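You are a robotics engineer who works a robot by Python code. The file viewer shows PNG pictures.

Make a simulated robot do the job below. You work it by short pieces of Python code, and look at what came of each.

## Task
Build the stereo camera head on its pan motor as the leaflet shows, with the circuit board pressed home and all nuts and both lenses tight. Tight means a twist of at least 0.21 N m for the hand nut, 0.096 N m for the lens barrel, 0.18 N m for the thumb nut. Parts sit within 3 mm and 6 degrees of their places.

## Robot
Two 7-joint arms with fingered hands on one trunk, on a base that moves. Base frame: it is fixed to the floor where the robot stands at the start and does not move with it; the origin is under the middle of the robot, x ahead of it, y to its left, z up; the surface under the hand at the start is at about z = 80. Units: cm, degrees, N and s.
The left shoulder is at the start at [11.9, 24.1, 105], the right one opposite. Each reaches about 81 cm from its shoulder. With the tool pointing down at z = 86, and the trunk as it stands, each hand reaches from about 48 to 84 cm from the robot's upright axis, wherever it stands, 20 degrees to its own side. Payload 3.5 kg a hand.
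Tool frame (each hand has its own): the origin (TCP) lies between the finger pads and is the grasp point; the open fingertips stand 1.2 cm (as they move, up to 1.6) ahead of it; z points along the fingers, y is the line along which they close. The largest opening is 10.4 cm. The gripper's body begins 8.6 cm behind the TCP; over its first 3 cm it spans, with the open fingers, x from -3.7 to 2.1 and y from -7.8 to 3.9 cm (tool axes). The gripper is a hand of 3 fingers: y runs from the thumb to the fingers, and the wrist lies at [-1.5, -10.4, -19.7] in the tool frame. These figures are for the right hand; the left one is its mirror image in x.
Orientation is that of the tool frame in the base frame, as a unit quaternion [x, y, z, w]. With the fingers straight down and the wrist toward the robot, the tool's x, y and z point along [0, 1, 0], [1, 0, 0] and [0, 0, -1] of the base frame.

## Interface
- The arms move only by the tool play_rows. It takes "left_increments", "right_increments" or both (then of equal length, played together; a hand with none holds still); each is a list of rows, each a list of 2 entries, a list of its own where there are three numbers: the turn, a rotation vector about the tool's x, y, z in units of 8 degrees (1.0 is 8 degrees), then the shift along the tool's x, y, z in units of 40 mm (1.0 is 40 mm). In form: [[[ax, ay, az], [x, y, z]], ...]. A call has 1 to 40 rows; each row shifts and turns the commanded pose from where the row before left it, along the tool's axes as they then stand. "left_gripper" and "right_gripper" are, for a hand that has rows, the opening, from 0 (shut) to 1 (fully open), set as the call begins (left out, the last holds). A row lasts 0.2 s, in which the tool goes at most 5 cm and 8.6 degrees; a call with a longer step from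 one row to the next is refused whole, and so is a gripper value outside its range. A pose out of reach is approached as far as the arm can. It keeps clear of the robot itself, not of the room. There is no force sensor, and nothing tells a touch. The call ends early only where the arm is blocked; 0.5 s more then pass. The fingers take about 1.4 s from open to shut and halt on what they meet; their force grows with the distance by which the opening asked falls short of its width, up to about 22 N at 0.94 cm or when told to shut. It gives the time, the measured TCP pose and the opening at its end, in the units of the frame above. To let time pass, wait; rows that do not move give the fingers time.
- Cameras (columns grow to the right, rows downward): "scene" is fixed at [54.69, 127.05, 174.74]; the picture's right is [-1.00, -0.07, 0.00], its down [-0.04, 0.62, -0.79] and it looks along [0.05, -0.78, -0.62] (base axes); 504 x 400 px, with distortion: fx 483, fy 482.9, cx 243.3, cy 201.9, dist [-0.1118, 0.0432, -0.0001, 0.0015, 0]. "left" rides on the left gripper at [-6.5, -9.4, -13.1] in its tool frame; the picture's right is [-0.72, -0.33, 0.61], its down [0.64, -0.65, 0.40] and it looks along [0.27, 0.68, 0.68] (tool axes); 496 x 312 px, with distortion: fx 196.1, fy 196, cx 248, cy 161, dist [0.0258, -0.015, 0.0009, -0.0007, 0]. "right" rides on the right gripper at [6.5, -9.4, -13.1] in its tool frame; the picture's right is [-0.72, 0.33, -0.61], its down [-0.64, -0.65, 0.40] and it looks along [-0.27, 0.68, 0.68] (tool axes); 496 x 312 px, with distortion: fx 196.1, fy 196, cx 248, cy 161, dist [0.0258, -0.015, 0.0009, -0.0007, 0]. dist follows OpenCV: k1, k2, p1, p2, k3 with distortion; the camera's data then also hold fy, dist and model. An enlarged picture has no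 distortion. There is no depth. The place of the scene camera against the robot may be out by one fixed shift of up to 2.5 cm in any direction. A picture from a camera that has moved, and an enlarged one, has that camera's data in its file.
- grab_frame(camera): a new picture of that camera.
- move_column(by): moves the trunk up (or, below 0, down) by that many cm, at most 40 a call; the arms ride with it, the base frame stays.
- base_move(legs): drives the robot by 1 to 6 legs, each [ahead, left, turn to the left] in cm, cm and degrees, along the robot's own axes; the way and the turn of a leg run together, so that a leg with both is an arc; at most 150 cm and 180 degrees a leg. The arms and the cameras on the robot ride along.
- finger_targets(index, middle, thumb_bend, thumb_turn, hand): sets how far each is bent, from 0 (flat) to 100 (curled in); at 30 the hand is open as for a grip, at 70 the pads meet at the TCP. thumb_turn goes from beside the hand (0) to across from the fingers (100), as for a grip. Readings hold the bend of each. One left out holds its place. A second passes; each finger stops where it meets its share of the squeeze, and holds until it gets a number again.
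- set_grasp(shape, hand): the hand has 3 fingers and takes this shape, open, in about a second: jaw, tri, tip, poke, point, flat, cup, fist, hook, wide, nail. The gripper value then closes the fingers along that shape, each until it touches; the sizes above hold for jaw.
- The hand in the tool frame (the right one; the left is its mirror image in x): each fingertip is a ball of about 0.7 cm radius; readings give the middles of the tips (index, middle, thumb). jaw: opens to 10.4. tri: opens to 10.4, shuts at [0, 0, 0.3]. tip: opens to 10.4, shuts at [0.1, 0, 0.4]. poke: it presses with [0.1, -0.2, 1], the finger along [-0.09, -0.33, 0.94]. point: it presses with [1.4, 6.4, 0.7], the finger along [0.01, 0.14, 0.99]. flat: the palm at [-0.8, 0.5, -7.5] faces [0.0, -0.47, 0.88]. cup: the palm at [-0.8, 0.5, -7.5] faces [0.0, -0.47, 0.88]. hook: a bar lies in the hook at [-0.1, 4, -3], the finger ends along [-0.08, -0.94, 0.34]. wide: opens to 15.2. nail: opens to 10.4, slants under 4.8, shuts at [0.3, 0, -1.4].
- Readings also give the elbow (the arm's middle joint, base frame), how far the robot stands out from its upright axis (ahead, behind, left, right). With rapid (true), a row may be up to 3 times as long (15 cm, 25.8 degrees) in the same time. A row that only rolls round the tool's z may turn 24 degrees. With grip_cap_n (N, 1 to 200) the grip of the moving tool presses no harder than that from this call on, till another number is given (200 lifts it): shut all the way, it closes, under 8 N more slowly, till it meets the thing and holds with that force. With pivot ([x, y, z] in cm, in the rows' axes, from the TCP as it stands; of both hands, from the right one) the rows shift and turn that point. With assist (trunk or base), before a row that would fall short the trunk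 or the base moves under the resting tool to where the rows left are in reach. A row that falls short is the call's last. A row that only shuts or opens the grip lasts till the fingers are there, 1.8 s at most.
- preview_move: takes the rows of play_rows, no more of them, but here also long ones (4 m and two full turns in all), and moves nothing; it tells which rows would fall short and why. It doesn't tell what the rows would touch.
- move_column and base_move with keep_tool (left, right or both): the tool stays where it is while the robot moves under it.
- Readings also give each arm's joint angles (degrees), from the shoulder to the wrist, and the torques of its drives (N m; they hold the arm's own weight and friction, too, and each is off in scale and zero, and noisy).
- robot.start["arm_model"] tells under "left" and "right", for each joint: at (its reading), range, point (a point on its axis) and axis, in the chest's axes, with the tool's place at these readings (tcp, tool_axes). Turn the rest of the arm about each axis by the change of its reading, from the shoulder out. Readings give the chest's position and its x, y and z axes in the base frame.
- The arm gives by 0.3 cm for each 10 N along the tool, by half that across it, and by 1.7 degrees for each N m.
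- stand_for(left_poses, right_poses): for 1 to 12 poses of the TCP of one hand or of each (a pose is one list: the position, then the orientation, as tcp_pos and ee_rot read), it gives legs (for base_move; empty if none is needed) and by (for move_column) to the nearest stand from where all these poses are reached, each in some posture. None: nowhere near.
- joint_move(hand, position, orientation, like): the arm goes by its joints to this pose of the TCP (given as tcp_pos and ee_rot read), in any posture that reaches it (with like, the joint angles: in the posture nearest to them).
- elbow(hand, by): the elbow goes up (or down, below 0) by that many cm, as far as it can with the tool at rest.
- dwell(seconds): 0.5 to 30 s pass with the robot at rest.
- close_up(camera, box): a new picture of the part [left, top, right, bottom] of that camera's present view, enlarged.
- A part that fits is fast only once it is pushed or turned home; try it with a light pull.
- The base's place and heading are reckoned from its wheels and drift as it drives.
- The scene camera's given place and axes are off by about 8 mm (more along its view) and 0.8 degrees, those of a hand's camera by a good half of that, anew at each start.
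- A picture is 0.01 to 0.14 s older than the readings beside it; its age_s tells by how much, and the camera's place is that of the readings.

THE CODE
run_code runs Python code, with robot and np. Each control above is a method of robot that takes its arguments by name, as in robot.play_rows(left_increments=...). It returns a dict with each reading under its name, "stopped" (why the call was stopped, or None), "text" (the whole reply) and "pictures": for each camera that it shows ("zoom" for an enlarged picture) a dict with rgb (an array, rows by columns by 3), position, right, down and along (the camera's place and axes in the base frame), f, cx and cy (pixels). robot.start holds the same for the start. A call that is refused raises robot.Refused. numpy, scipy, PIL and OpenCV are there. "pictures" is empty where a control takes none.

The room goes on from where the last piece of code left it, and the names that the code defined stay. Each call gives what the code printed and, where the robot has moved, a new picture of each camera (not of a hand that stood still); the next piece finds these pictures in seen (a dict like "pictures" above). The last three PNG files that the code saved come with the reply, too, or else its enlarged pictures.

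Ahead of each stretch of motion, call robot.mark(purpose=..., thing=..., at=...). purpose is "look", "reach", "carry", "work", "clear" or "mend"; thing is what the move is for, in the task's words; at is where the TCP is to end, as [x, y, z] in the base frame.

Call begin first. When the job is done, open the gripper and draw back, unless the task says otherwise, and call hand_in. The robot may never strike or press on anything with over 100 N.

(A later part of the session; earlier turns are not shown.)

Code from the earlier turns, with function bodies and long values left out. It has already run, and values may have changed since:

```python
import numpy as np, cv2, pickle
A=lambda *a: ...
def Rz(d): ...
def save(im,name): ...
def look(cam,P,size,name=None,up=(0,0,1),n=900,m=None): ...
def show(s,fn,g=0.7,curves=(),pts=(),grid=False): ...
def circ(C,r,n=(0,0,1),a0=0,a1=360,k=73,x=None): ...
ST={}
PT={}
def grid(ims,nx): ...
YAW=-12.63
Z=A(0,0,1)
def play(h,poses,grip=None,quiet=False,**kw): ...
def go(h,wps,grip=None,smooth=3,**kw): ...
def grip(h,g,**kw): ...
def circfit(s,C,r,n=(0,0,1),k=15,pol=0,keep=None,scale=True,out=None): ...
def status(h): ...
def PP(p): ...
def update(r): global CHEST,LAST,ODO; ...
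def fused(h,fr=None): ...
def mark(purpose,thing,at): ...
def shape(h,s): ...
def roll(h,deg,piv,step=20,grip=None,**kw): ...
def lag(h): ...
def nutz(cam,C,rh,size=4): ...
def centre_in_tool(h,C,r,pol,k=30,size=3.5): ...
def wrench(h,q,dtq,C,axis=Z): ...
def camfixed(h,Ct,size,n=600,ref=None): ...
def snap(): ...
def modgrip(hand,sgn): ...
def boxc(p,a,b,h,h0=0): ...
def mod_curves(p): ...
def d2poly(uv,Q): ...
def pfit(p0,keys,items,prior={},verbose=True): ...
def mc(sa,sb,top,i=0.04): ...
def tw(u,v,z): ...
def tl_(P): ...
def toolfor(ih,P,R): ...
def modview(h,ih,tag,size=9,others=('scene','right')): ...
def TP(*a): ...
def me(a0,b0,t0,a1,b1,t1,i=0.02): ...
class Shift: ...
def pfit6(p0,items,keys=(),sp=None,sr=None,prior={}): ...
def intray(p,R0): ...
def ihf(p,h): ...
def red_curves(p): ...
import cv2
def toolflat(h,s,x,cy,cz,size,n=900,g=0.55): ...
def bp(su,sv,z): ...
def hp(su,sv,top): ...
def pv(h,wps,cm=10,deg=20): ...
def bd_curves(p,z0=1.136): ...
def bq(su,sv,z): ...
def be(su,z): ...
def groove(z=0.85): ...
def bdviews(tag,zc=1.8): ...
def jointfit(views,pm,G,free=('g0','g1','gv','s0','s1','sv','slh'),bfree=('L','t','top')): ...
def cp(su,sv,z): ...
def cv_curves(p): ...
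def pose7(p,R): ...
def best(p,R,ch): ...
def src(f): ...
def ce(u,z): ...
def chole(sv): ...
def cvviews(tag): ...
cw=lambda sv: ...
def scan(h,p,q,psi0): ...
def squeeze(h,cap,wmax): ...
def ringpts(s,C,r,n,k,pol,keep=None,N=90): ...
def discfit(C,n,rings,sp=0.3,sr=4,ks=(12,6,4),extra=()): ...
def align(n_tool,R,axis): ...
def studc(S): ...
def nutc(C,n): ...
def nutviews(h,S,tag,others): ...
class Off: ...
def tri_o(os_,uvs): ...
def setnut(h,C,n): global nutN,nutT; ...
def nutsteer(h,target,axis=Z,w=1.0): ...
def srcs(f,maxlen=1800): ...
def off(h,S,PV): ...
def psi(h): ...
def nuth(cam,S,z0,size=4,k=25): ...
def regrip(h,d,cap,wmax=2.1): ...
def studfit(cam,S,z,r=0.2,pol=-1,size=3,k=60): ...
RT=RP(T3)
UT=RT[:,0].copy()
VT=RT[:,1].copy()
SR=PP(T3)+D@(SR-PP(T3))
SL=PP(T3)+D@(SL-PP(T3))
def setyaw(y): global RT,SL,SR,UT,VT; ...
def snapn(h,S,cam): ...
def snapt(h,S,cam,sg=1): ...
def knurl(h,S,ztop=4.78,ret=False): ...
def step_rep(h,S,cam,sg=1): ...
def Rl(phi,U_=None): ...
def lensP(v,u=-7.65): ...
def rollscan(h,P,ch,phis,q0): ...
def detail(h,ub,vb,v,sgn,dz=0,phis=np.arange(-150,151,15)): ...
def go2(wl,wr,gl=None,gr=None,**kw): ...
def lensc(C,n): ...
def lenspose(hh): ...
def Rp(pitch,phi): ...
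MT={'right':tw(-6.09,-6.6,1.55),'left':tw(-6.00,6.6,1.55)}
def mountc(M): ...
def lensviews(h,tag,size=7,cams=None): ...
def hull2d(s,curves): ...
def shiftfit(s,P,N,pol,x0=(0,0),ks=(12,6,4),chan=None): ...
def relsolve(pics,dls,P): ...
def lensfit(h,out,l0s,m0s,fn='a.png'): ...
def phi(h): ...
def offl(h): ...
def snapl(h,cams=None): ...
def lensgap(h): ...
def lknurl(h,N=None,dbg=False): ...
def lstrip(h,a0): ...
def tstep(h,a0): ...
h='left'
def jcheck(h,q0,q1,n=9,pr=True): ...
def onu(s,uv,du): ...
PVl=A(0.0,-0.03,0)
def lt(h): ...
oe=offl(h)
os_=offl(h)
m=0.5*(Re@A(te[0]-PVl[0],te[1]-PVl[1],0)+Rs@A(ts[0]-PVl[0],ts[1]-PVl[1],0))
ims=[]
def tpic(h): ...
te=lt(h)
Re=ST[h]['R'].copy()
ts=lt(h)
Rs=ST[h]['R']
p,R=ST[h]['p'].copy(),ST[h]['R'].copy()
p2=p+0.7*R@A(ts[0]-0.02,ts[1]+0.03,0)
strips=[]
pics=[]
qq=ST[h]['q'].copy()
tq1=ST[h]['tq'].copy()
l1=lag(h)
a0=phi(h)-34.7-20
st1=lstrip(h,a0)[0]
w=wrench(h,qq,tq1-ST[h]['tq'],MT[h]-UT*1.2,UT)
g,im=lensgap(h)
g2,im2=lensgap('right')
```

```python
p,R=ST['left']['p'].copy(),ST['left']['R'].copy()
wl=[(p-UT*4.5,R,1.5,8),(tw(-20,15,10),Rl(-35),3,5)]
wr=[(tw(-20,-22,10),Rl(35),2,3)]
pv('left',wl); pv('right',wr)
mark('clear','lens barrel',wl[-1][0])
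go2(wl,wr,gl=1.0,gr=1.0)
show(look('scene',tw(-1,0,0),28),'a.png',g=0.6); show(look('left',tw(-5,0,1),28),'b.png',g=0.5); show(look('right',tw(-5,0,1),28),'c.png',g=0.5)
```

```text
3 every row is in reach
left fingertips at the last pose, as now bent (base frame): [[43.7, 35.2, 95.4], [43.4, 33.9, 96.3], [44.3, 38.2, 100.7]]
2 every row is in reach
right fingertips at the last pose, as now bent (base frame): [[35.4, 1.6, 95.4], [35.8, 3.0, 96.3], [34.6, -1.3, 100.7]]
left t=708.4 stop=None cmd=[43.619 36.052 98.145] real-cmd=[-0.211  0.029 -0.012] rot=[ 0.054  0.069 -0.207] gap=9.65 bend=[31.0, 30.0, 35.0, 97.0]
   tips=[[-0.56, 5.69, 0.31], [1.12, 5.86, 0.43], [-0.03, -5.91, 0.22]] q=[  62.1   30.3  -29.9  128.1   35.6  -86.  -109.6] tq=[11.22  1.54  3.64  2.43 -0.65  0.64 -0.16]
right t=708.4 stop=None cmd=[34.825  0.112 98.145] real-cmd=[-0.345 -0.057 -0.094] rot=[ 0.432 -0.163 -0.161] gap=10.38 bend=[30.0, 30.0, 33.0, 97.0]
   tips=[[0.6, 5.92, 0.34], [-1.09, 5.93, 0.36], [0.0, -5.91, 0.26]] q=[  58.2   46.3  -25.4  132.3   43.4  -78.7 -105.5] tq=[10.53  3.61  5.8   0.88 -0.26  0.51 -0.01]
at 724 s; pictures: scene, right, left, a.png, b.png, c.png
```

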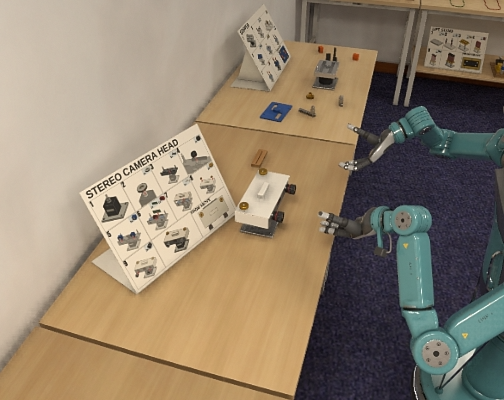

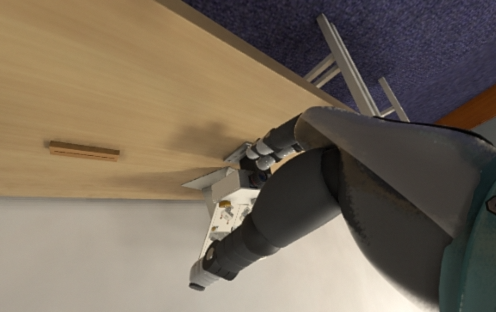

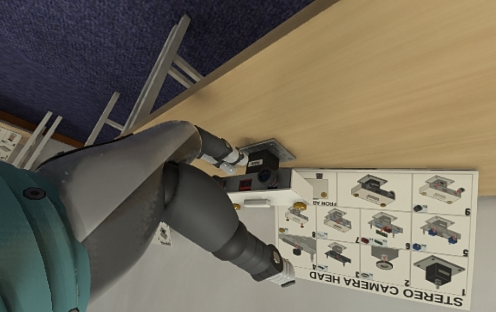

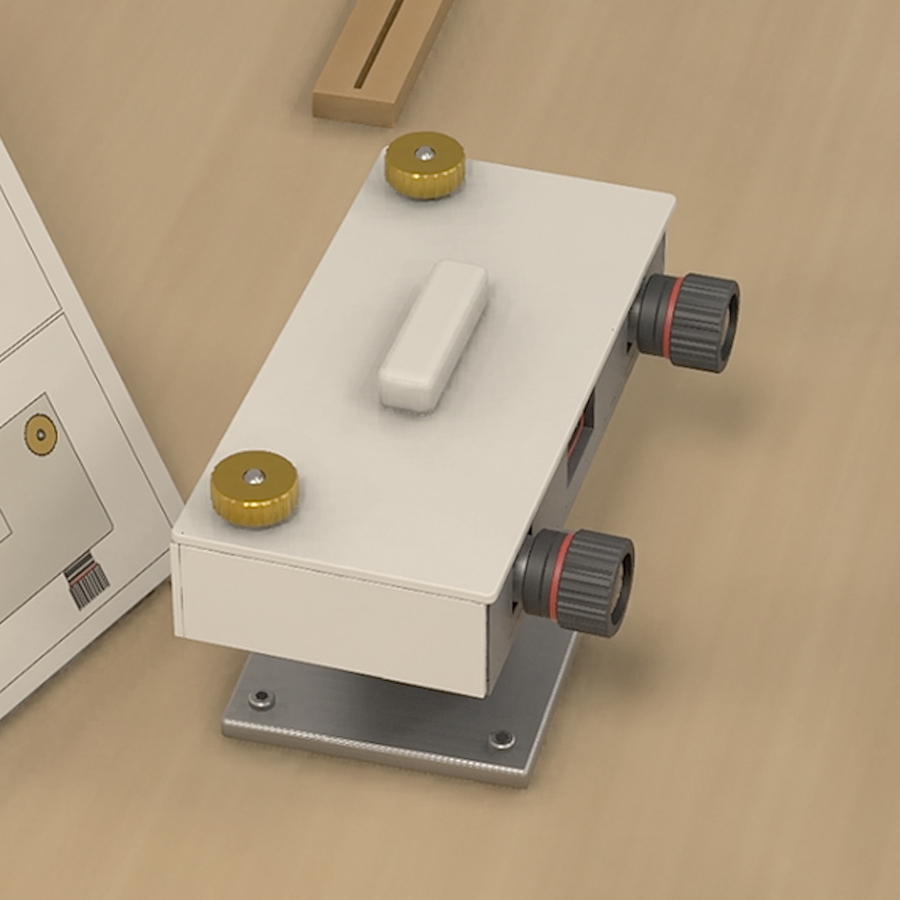

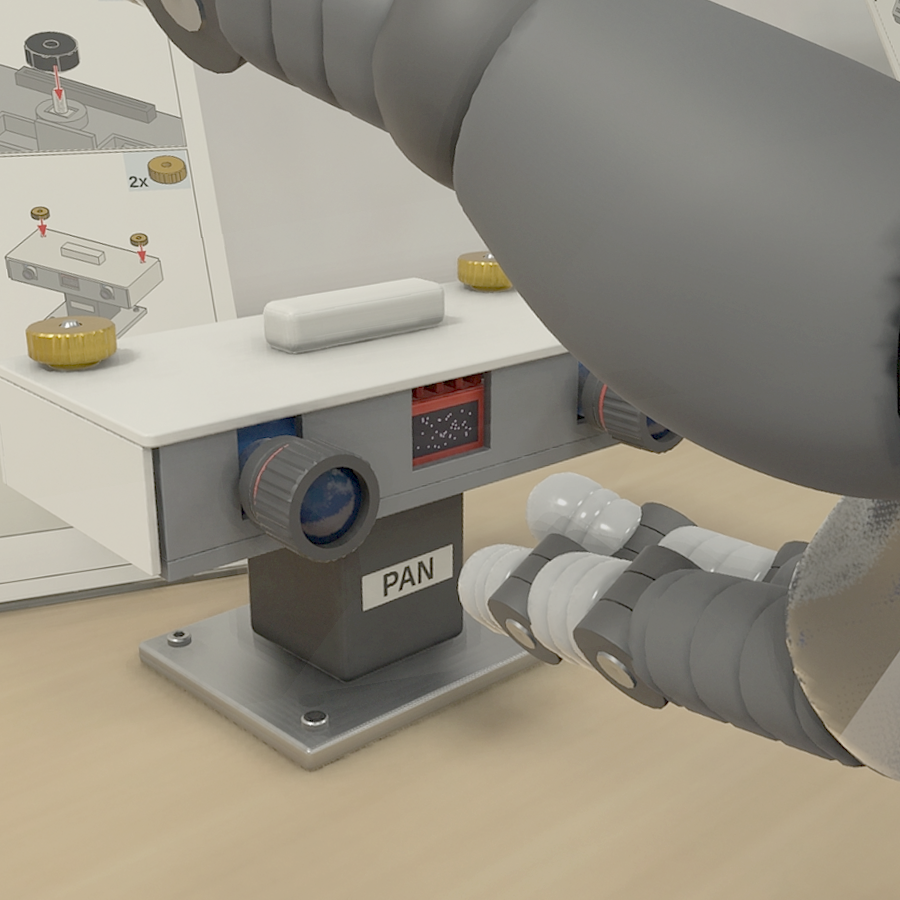

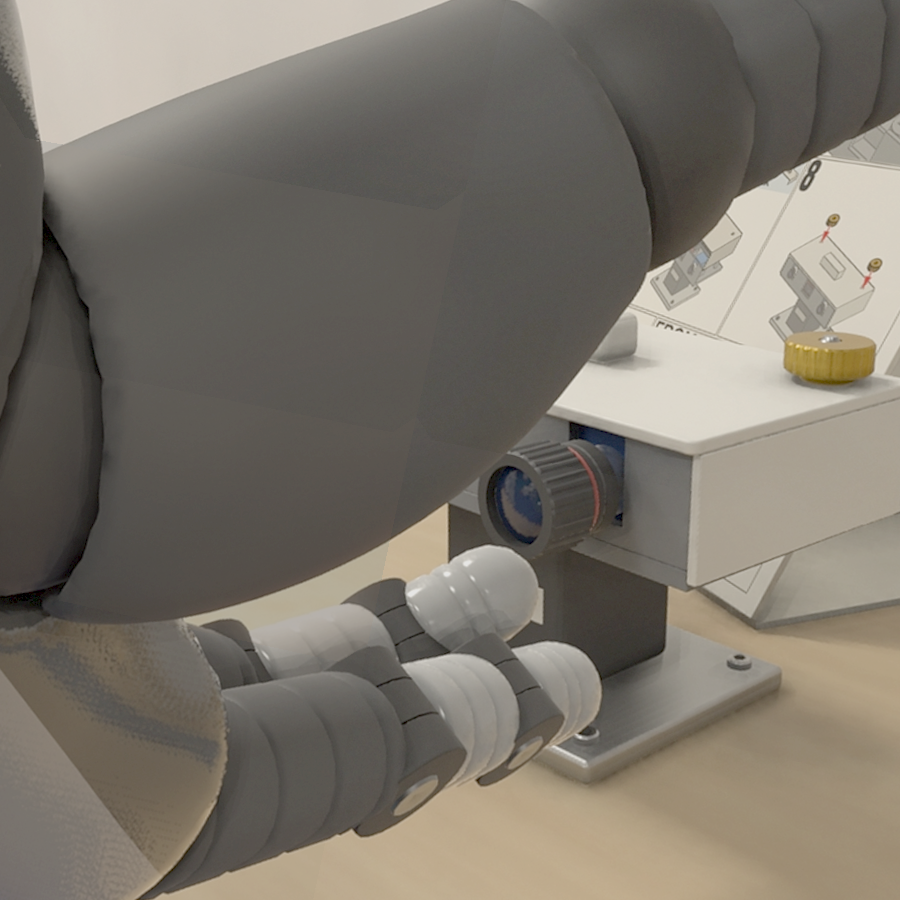

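```python
Xs=[]; ims=[]
for S in(SL,SR):
    s=look('scene',S+Z*4.5,4,n=450); uv=circfit(s,S+Z*4.78,1.25,k=25,pol=0,scale=False); X=s.onz(uv,S[2]+4.78); Xs.append(X); ims.append(show(s,None,g=.55,curves=[circ(X,1.25)]))
d=Xs[0]-Xs[1]; yaw=np.degrees(np.arctan2(d[1],d[0]))-90; print('yaw',yaw,'motor',YAW,'span',np.linalg.norm(d),'mid',0.5*(Xs[0]+Xs[1]))
setyaw(yaw); print(tl_(Xs[0]),tl_(Xs[1]))
for v,cam in((6.6,'scene'),(-6.6,'scene'),(6.6,'left'),(-6.6,'right')):
    C_=tw(-8.15,v,1.57); s=look(cam,tw(-6.6,v,1.57),6,n=450); ims.append(show(s,None,g=.5,curves=lensc(C_,-UT)))
save(grid(ims,3),'a.png')
show(look('left',A(80,28,88),34),'b.png',g=0.7)
f0=robot.start['pictures']['scene']['rgb']; f1=robot.grab_frame(camera='scene')['pictures']['scene']['rgb']; save(cv2.resize(np.hstack([f0,f1]),None,fx=1.7,fy=1.7),'c.png')
```

```text
yaw -14.77492655998681 motor -12.57412316516904 span 17.208938453622977 mid [61.796 16.089 92.925]
[[2.402 8.577 4.78 ]] [[ 2.402 -8.632  4.78 ]]
at 739 s; pictures: a.png, b.png, c.png
```

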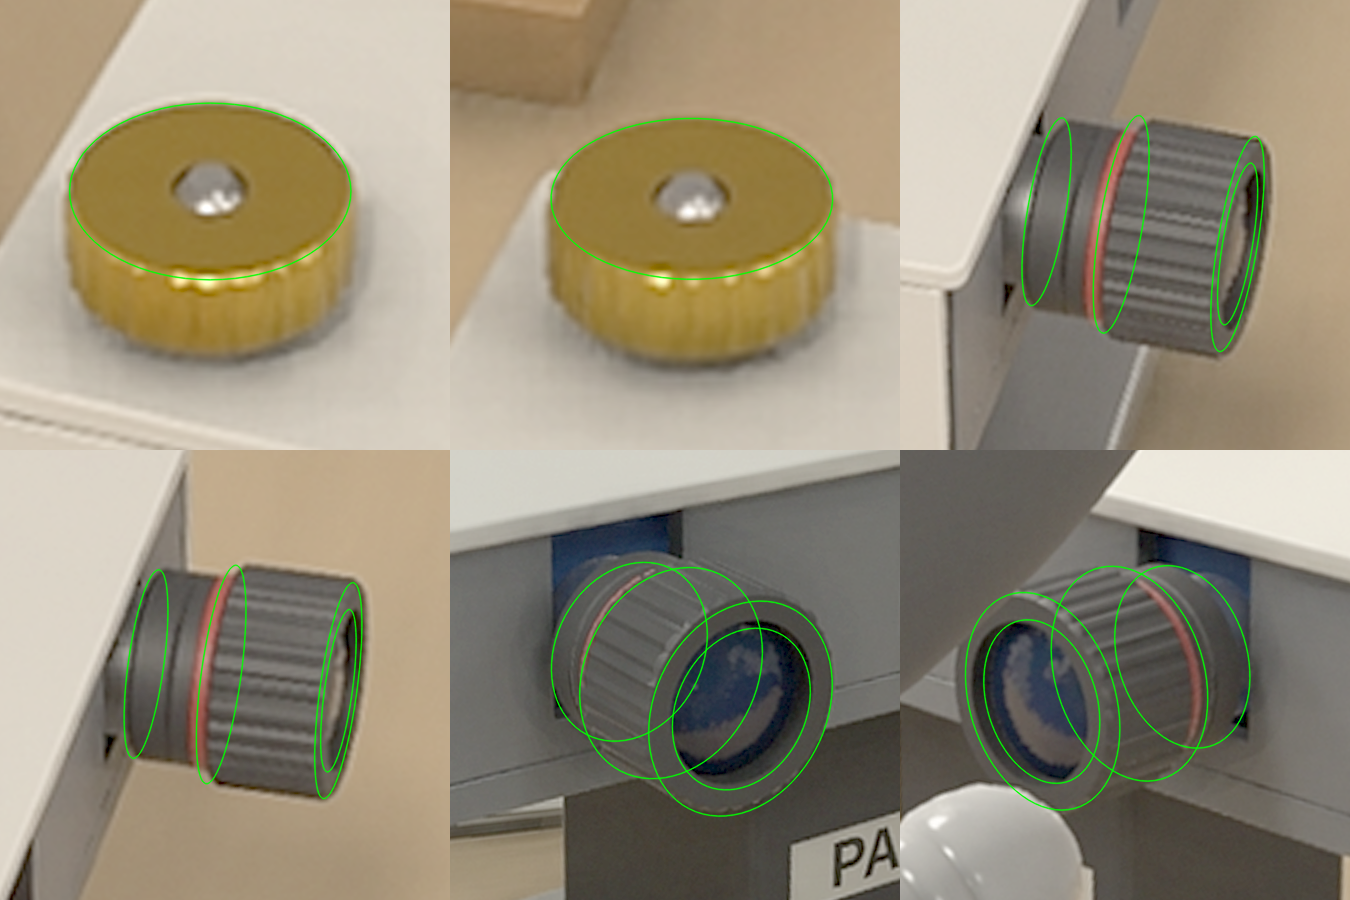

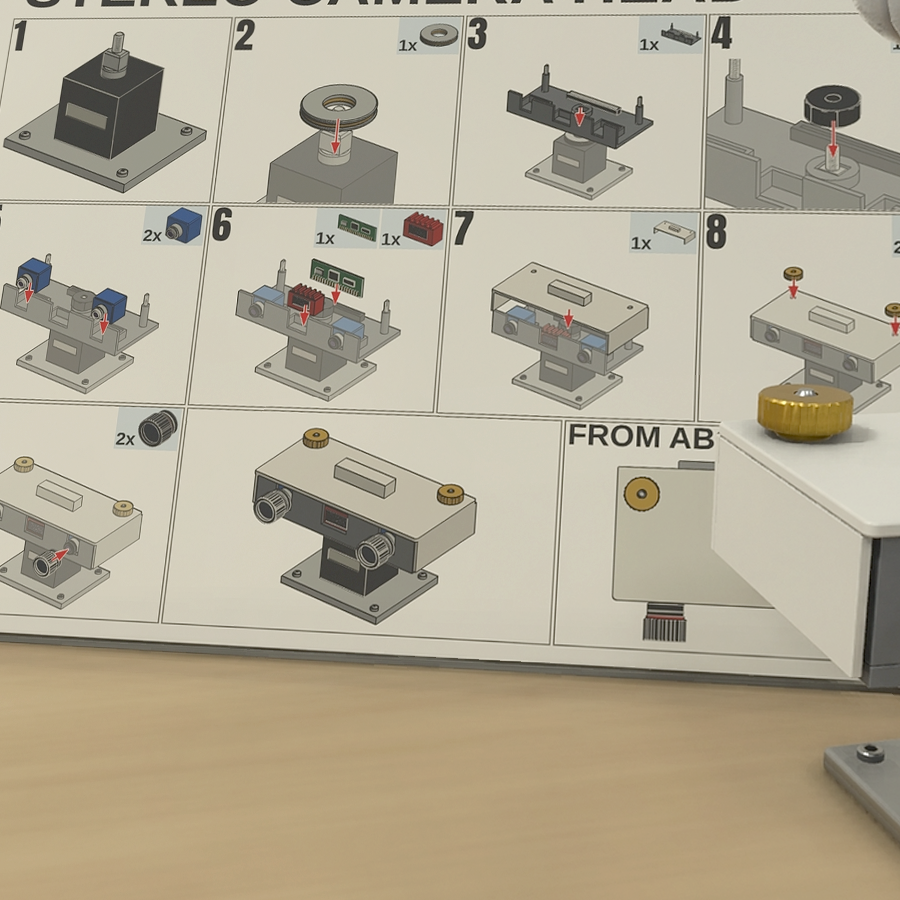

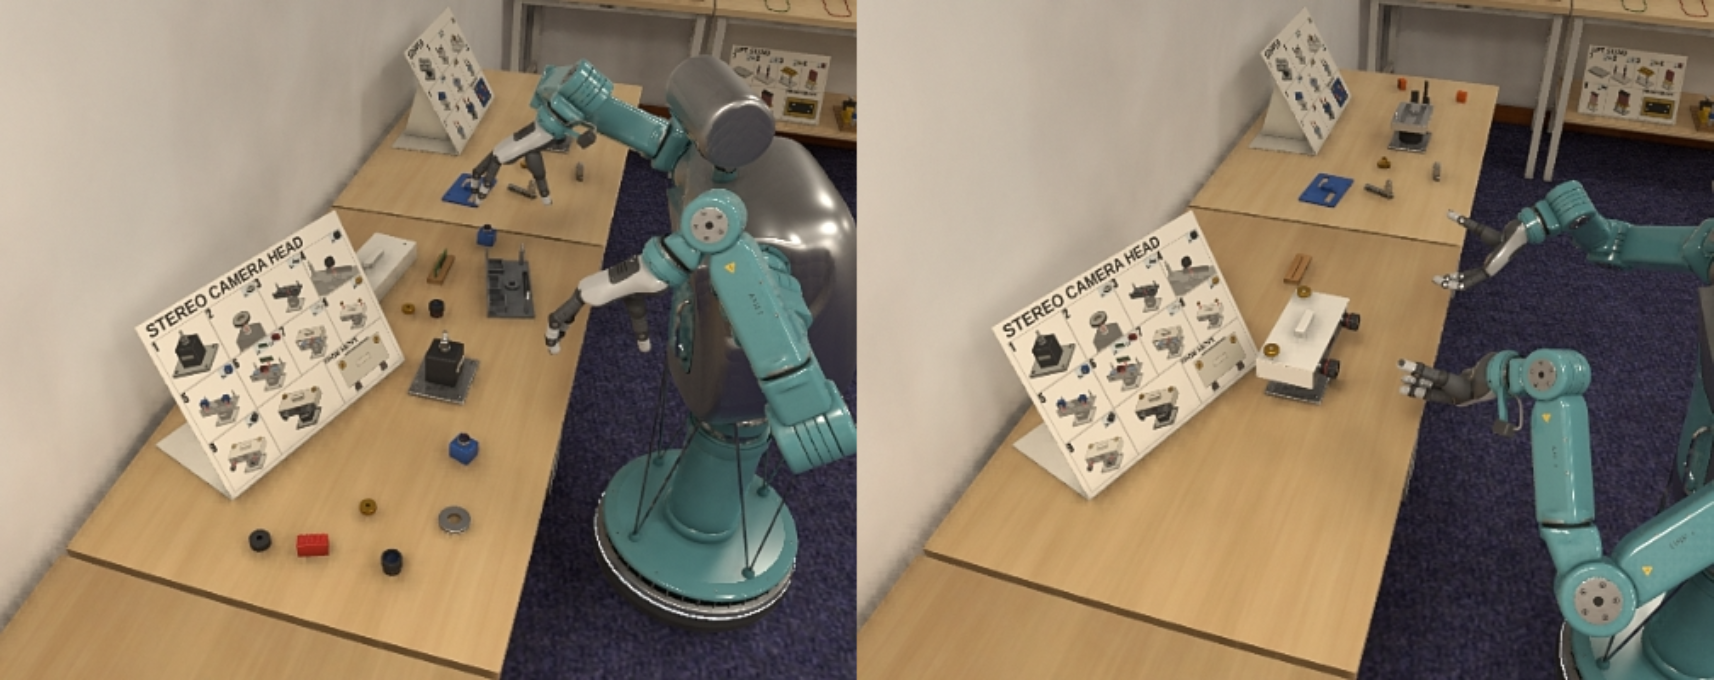

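```python
h='right'
TIP=A(1.4,6.4,0.7); Rk=Rz(10)@Rl(35)
K=tw(-5.18,-9.35,0.7); pre=K-UT*1.6-Rk@TIP+A(0.25,0.05,0.0)
print(tl_(pre),(Rk@A(0.01,0.14,0.99))@RT)
wr=[(pre-UT*2.5-VT*1.5+Z*0.5,Rk,3,5),(pre,Rk,1.5,5)]
pv(h,wr)
mark('mend','stereo camera head',pre)
shape(h,'point'); status(h)
go(h,wr)
def tipw(): 
    pf,Rf=fused(h); return pf+Rf@A(*ST[h]['tips'][0])
print(tl_(tipw()))
wall=[tw(-5.18,v,z) for v,z in((-9.97,-0.58),(-9.97,3.3),(-7.7,3.3),(-7.7,-0.58),(-9.97,-0.58))]
wall=np.array(wall).reshape(-1,3)
for cam,fn in(('right','a.png'),('scene','b.png'),('left','c.png')):
    show(look(cam,K-UT*1.5,9),fn,curves=[wall,circ(tipw(),0.7,UT)],pts=[K],g=0.5)
```

```text
[[ -6.802 -11.845   6.746]] [ 0.962  0.243 -0.12 ]
3 every row is in reach
right fingertips at the last pose, as now bent (base frame): [[50.3, 10.4, 89.8], [50.5, 11.8, 90.8], [49.7, 4.1, 99.8]]
right t=743.2 stop=None cmd=[34.825  0.112 98.145] real-cmd=[-0.331 -0.02  -0.096] rot=[ 0.463 -0.168 -0.131] gap=0.0 bend=[27.0, 99.0, 99.0, 61.0]
   tips=[[1.25, 6.5, -0.11], [-0.94, -0.78, -5.46], [1.93, 3.25, -2.67]] q=[  58.2   46.2  -25.4  132.3   43.4  -78.7 -105.5] tq=[10.72  4.01  5.77  1.12 -0.26  0.55 -0.03]
right t=746.0 stop=None cmd=[49.883  7.009 94.89 ] real-cmd=[-0.36   0.015 -0.003] rot=[-0.01   0.039  0.091] gap=9.59 bend=[29.0, 100.0, 98.0, 87.0]
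   tips=[[1.3, 6.16, -0.03], [-0.99, -0.64, -5.73], [1.7, 2.97, -2.63]] q=[  71.1   25.4  -38.8   96.1   41.5  -63.7 -124.2] tq=[14.96  1.88  6.22  2.34 -0.05  0.57  0.02]
[[-7.619 -9.502  0.948]]
at 757 s; pictures: scene, right, a.png, b.png, c.png
```

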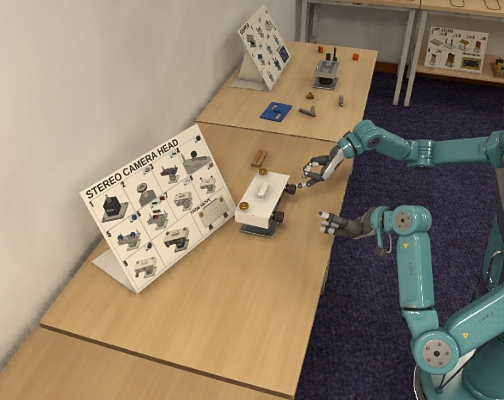

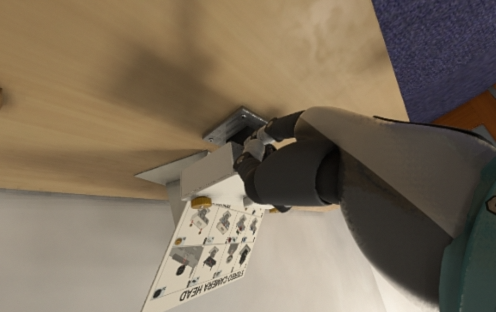

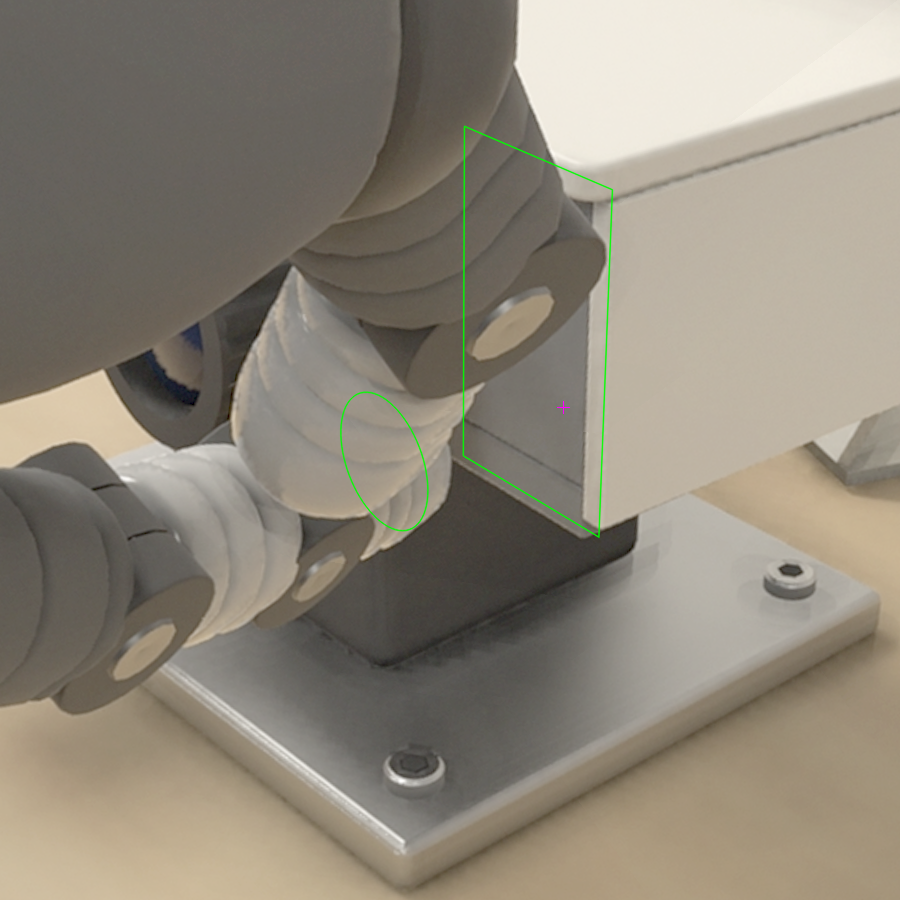

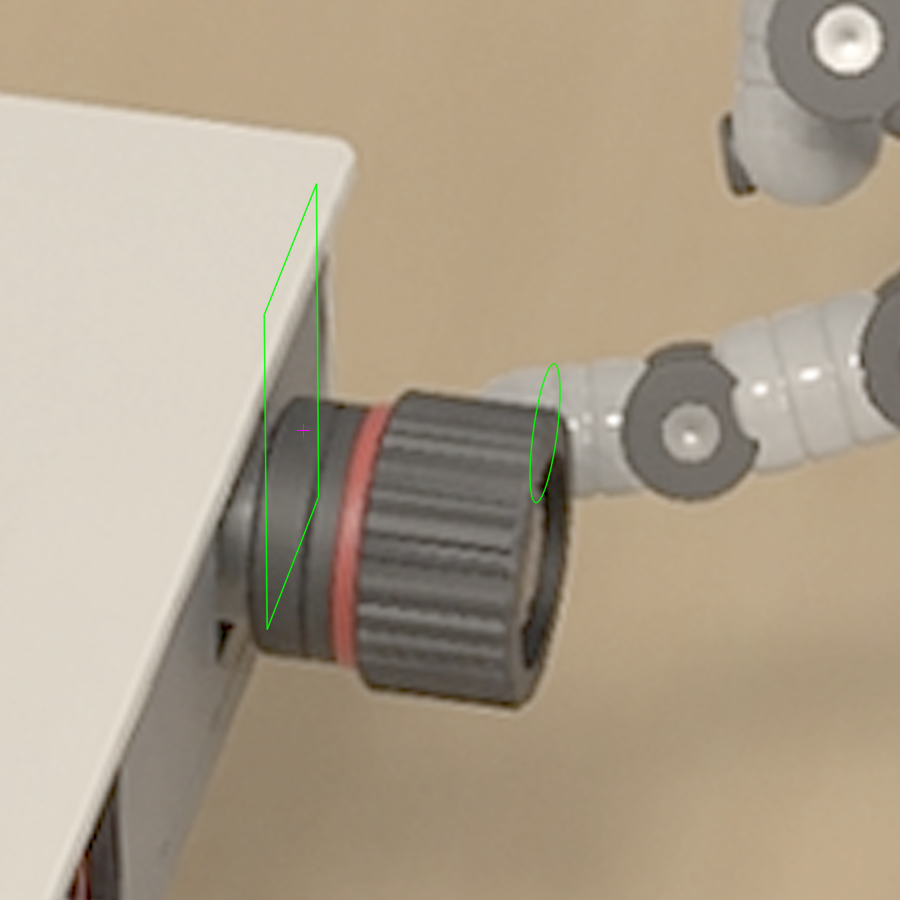

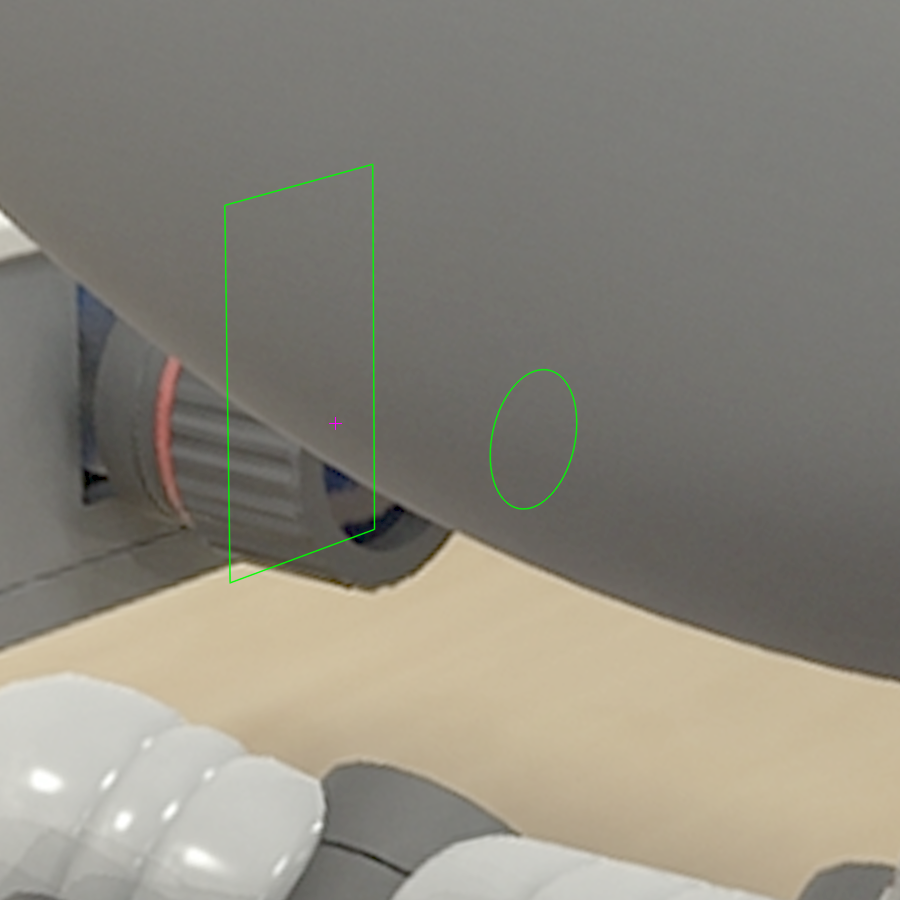

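```python
def headyaw():
    global Xs
    Xn=[]
    for X0 in Xs:
        s=look('scene',X0-Z*0.3,4,n=300); uv=circfit(s,X0,1.25,k=20,pol=0,scale=False); X=s.onz(uv,X0[2]); uv=circfit(s,X,1.25,k=6,pol=0,scale=False); Xn.append(s.onz(uv,X0[2]))
    Xs=Xn; d=Xs[0]-Xs[1]; return np.degrees(np.arctan2(d[1],d[0]))-90
p,R=ST[h]['p'].copy(),ST[h]['R'].copy(); tq0=ST[h]['tq'].copy(); d=VT*0.22-Z*0.12; e0=fused(h)[0]-p
mark('mend','stereo camera head',p+d+UT*2.4)
play(h,[(p+d*min(1,(i+1)/2)+UT*u_,R) for i,u_ in enumerate((0.4,0.9,1.35,1.6,1.8,2.0))],quiet=True)
for k in range(5):
    y=headyaw(); F=wrench(h,ST[h]['q'],ST[h]['tq']-tq0,K,UT)[0]@RT; e=(fused(h)[0]-ST[h]['p']-e0)@RT
    print(k,'yaw %.2f'%y,'F',np.round(F,1),'give',e,'tip',tl_(tipw()),ST[h]['bend'],'mid',tl_(0.5*(Xs[0]+Xs[1])))
    if y>-12.75 or F[0]>16 or k==4: break
    st=float(np.clip(np.radians(-12.5-y)*9.3*0.8,0.08,0.22)); p=ST[h]['p'].copy()
    play(h,[(p+UT*st/2,R),(p+UT*st,R)],quiet=True)
show(look('scene',K-UT*1.5,9),'b.png',g=0.5)
```

```text
0 yaw -14.52 F [ 3.4  1.4 -0.1] give [-0.068 -0.061 -0.005] tip [[-5.687 -9.248  0.741]] [28.0, 100.0, 98.0, 87.0] mid [[ 2.401 -0.015  4.78 ]]
1 yaw -14.37 F [ 5.8  2.3 -0.1] give [-0.271 -0.062 -0.004] tip [[-5.746 -9.306  0.612]] [28.0, 100.0, 98.0, 87.0] mid [[ 2.399 -0.009  4.78 ]]
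2 yaw -14.19 F [7.6 2.3 0.8] give [-0.348 -0.071  0.04 ] tip [[-5.648 -9.322  0.665]] [28.0, 100.0, 98.0, 87.0] mid [[ 2.402 -0.     4.78 ]]
3 yaw -13.96 F [10.7  2.8  0.5] give [-0.506 -0.055 -0.058] tip [[-5.638 -9.325  0.565]] [29.0, 100.0, 98.0, 87.0] mid [[2.404 0.009 4.78 ]]
4 yaw -13.77 F [12.3  3.8 -0.7] give [-0.674 -0.015 -0.04 ] tip [[-5.641 -9.283  0.585]] [28.0, 100.0, 98.0, 87.0] mid [[2.403 0.019 4.78 ]]
at 778 s; pictures: scene, right, b.png
```

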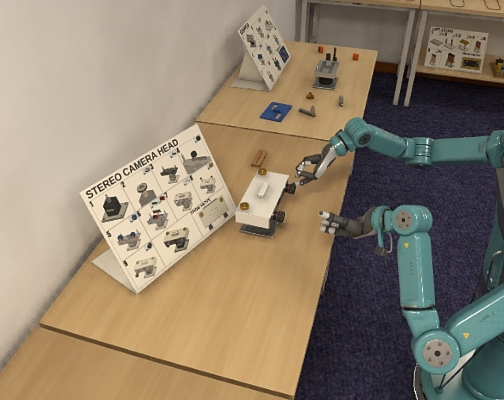

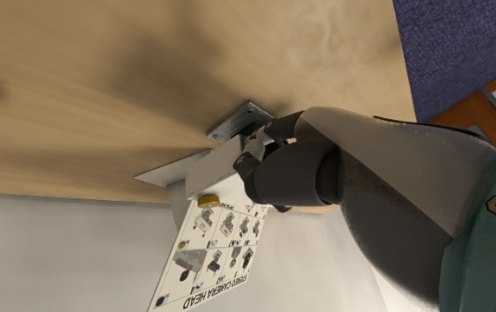

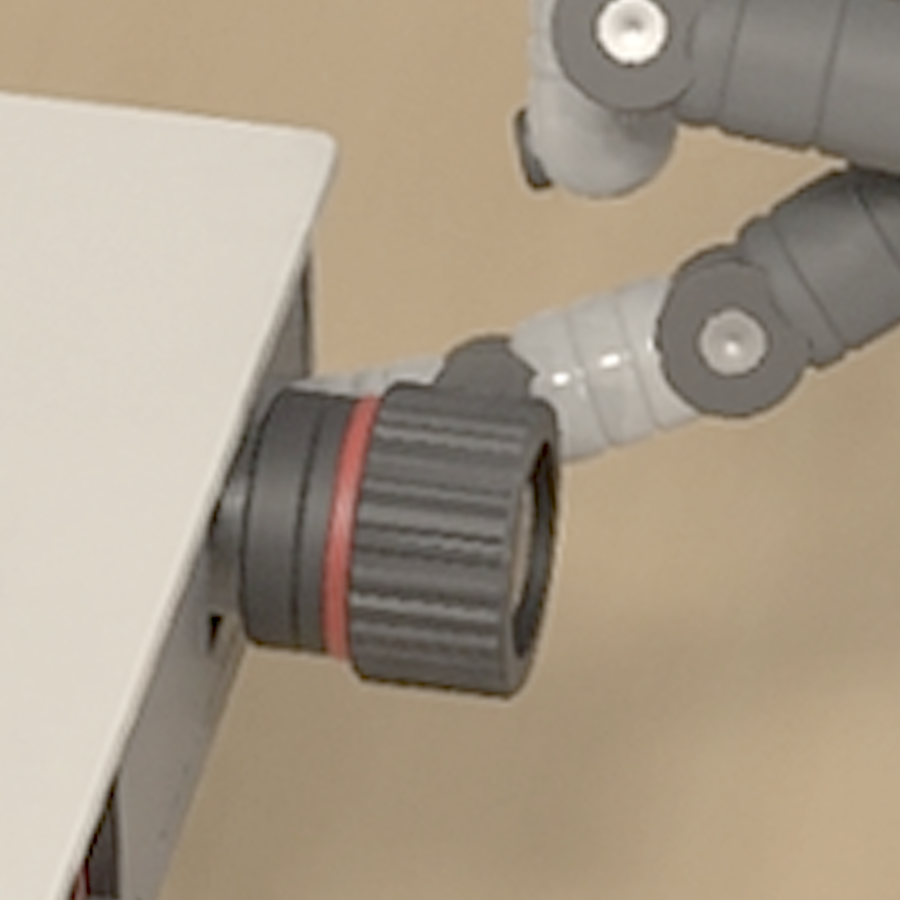

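```python
y0=headyaw(); update(robot.dwell(seconds=3)); y=headyaw(); F=wrench(h,ST[h]['q'],ST[h]['tq']-tq0,K,UT)[0]@RT
print(LAST['time'],y0,y,F,tl_(0.5*(Xs[0]+Xs[1])))
ims=[]
for n in('sFL','sBL','sFR'):
    s=look('scene',PT[n],2.5,n=300); ims.append(show(s,None,pts=[PT[n]],g=0.55))
save(grid(ims,3),'a.png')
```

```text
784.8 -13.668860729981787 -13.601552793670521 [12.255  3.335  0.3  ] [[2.403 0.025 4.78 ]]
at 789 s; pictures: scene, right, a.png
```

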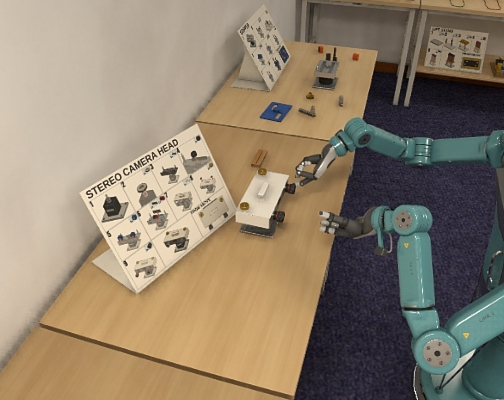

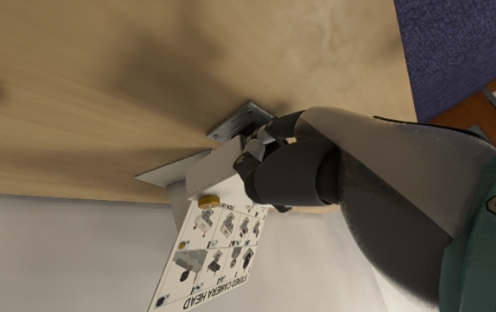

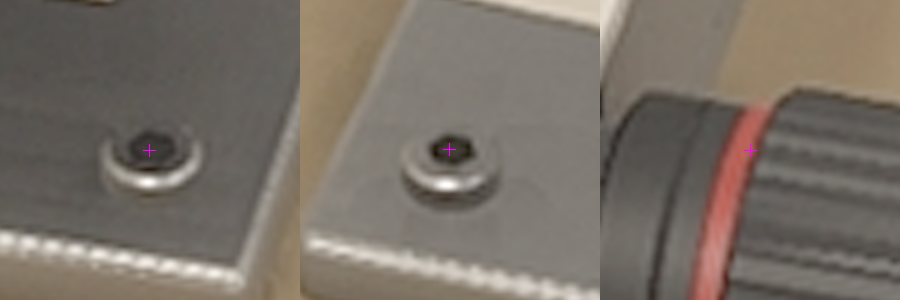

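```python
for k in range(5):
    p=ST[h]['p'].copy(); st=0.22 if k<2 else 0.12
    if F[0]<17.5: play(h,[(p+UT*st/2,R),(p+UT*st,R)],quiet=True)
    y=headyaw(); F=wrench(h,ST[h]['q'],ST[h]['tq']-tq0,K,UT)[0]@RT
    print(k,LAST['time'],'yaw %.2f'%y,'F',np.round(F,1),'tip',tl_(tipw()),ST[h]['bend'],'mid',tl_(0.5*(Xs[0]+Xs[1])))
    if y>-12.2 or F[0]>20: break
```

```text
0 791.7 yaw -10.86 F [12.7  5.1 -0.3] tip [[-5.327 -9.461  0.649]] [30.0, 100.0, 98.0, 87.0] mid [[2.399 0.139 4.78 ]]
at 794 s; pictures: scene, right, 4952_zoom.png, 4954_zoom.png
```

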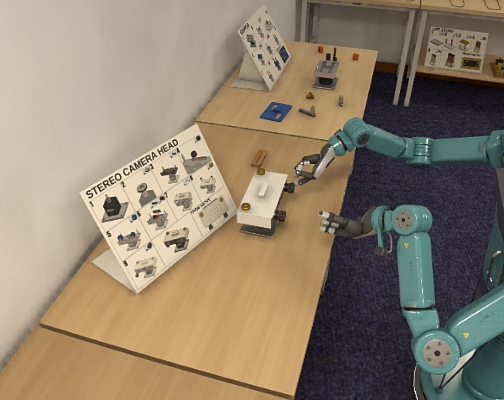

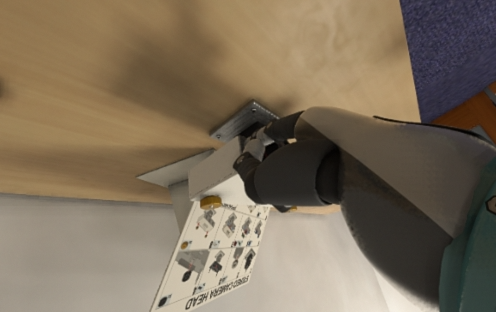

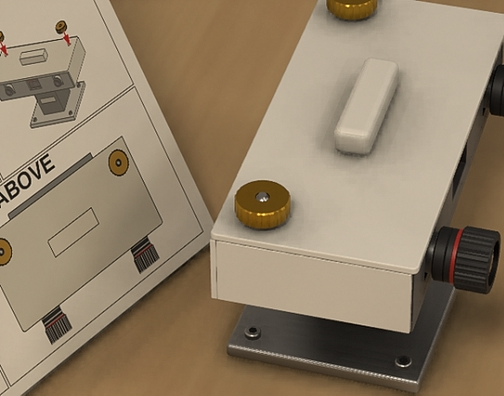

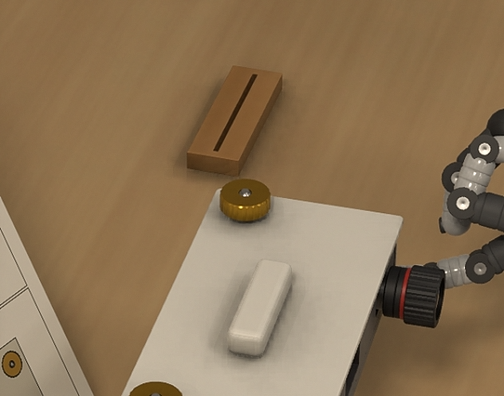

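```python
p=ST[h]['p'].copy()
wr=[(p-UT*1.5,R,0.7,5),(p-UT*5-VT*1,R,2,5),(tw(-19,-20,10),R,3,5)]
mark('clear','stereo camera head',wr[-1][0])
go(h,wr)
y=headyaw(); print(y,headyaw(),YAW); setyaw(y); print(tl_(Xs[0]),tl_(Xs[1]))
ims=[]
for X in Xs: ims.append(show(look('scene',X-Z*0.3,4,n=450),None,g=.55,curves=[circ(X,1.25)]))
for v,cam in((6.6,'scene'),(-6.6,'scene')):
    C_=tw(-8.15,v,1.57); s=look(cam,tw(-6.6,v,1.57),6,n=450); ims.append(show(s,None,g=.5,curves=lensc(C_,-UT)))
save(grid(ims,2),'a.png'); show(look('scene',tw(-1,0,-1),28),'b.png',g=0.6); show(look('left',tw(-3,2,-1),22),'c.png',g=0.5)
```

```text
right t=797.4 stop=None cmd=[36.009  2.235 98.145] real-cmd=[-0.279 -0.095 -0.095] rot=[ 0.241 -0.058 -0.009] gap=9.59 bend=[29.0, 100.0, 98.0, 87.0]
   tips=[[1.38, 6.23, -0.11], [-0.99, -0.64, -5.73], [1.7, 2.97, -2.63]] q=[  59.6   47.   -26.4  128.3   51.9  -72.2 -114. ] tq=[10.87  3.88  6.14  1.06 -0.19  0.64 -0.01]
-11.451019675653427 -11.453539621174258 -12.57412316516904
[[2.401 8.58  4.78 ]] [[ 2.4  -8.63  4.78]]
at 813 s; pictures: scene, right, a.png, b.png, c.png
```

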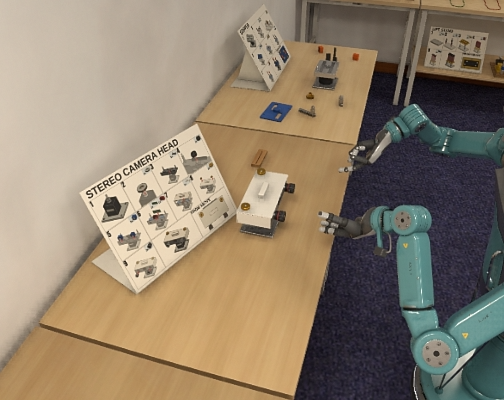

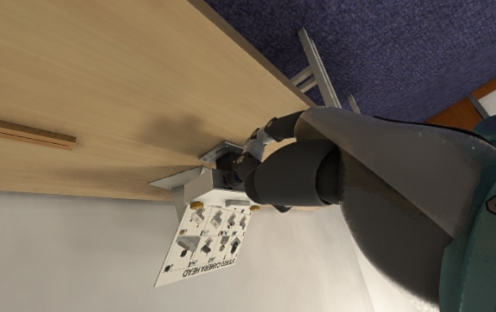

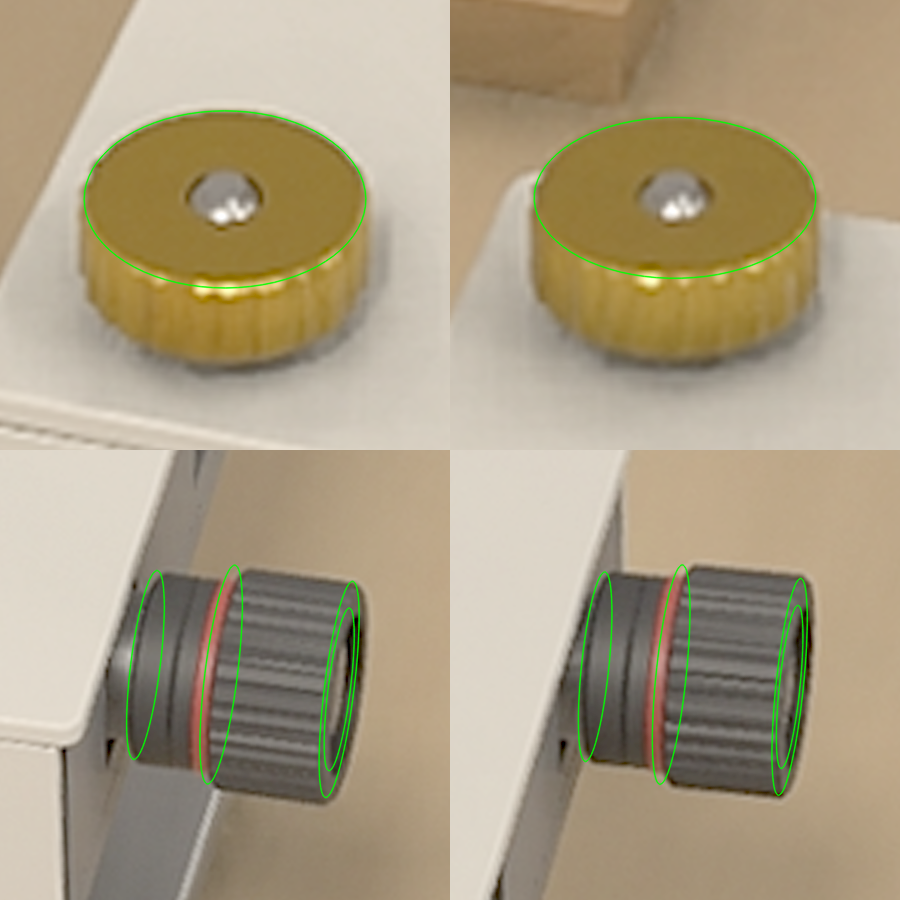

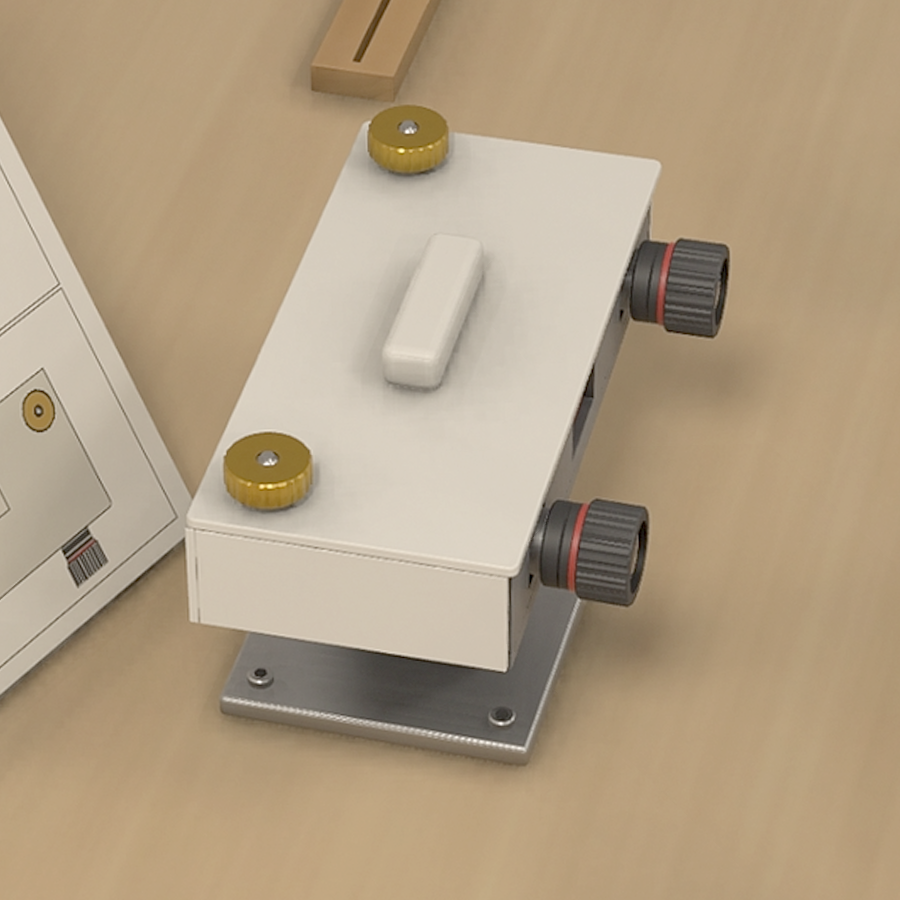

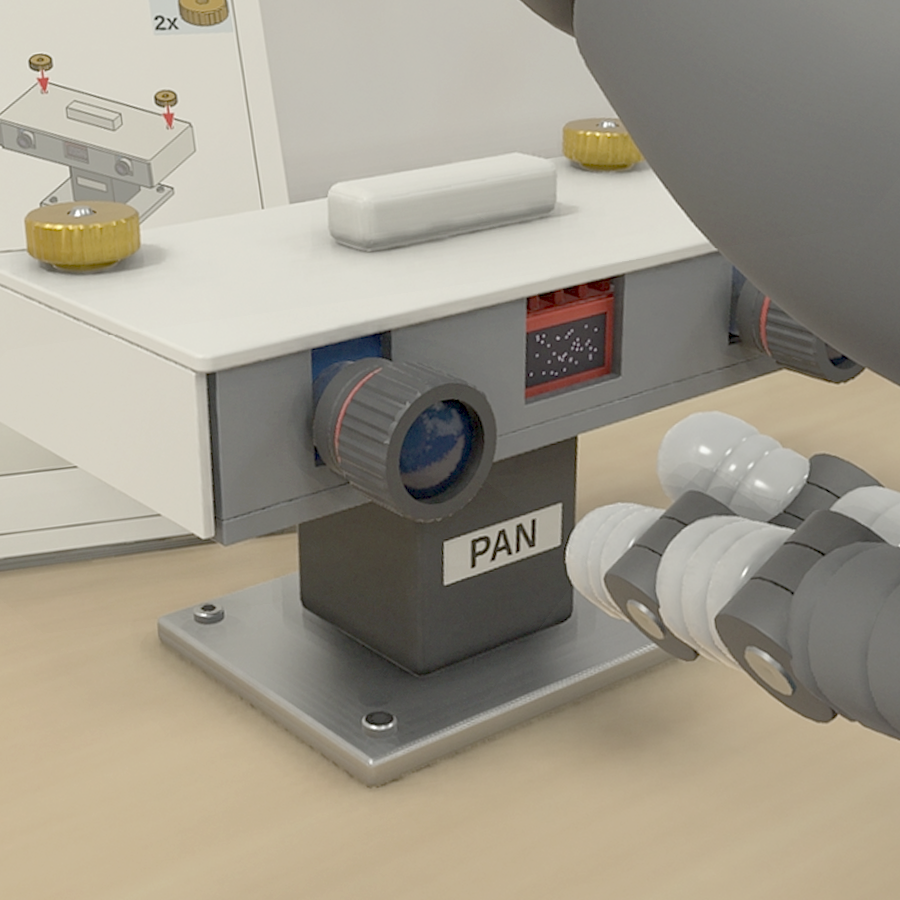

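```python
shape('right','jaw'); status('right'); status('left')
print(headyaw(),[np.round(tl_(ST[hh]['p']),1) for hh in ST])
show(look('scene',tw(-8,0,0),60),'a.png',g=0.65)
```

```text
right t=816.1 stop=None cmd=[36.009  2.235 98.145] real-cmd=[-0.261 -0.052 -0.118] rot=[ 0.26  -0.058  0.016] gap=9.26 bend=[32.0, 37.0, 33.0, 95.0]
   tips=[[0.62, 5.84, 0.29], [-1.08, 4.94, 0.54], [0.09, -5.32, 0.27]] q=[  59.6   46.9  -26.5  128.3   51.8  -72.2 -114. ] tq=[11.04  3.96  6.13  1.19 -0.11  0.57 -0.04]
left t=816.1 stop=None cmd=[43.619 36.052 98.145] real-cmd=[-0.151  0.01  -0.028] rot=[ 0.154 -0.015 -0.157] gap=9.65 bend=[31.0, 30.0, 35.0, 97.0]
   tips=[[-0.56, 5.69, 0.31], [1.12, 5.86, 0.43], [-0.03, -5.91, 0.22]] q=[  62.1   30.3  -30.   127.9   35.5  -85.9 -109.7] tq=[10.87  0.99  3.42  2.23 -0.67  0.72 -0.21]
-11.453083057917652 [array([[-19.4,  15.8,  10. ]]), array([[-20.1, -18.9,  10. ]])]
at 824 s; pictures: scene, a.png
```

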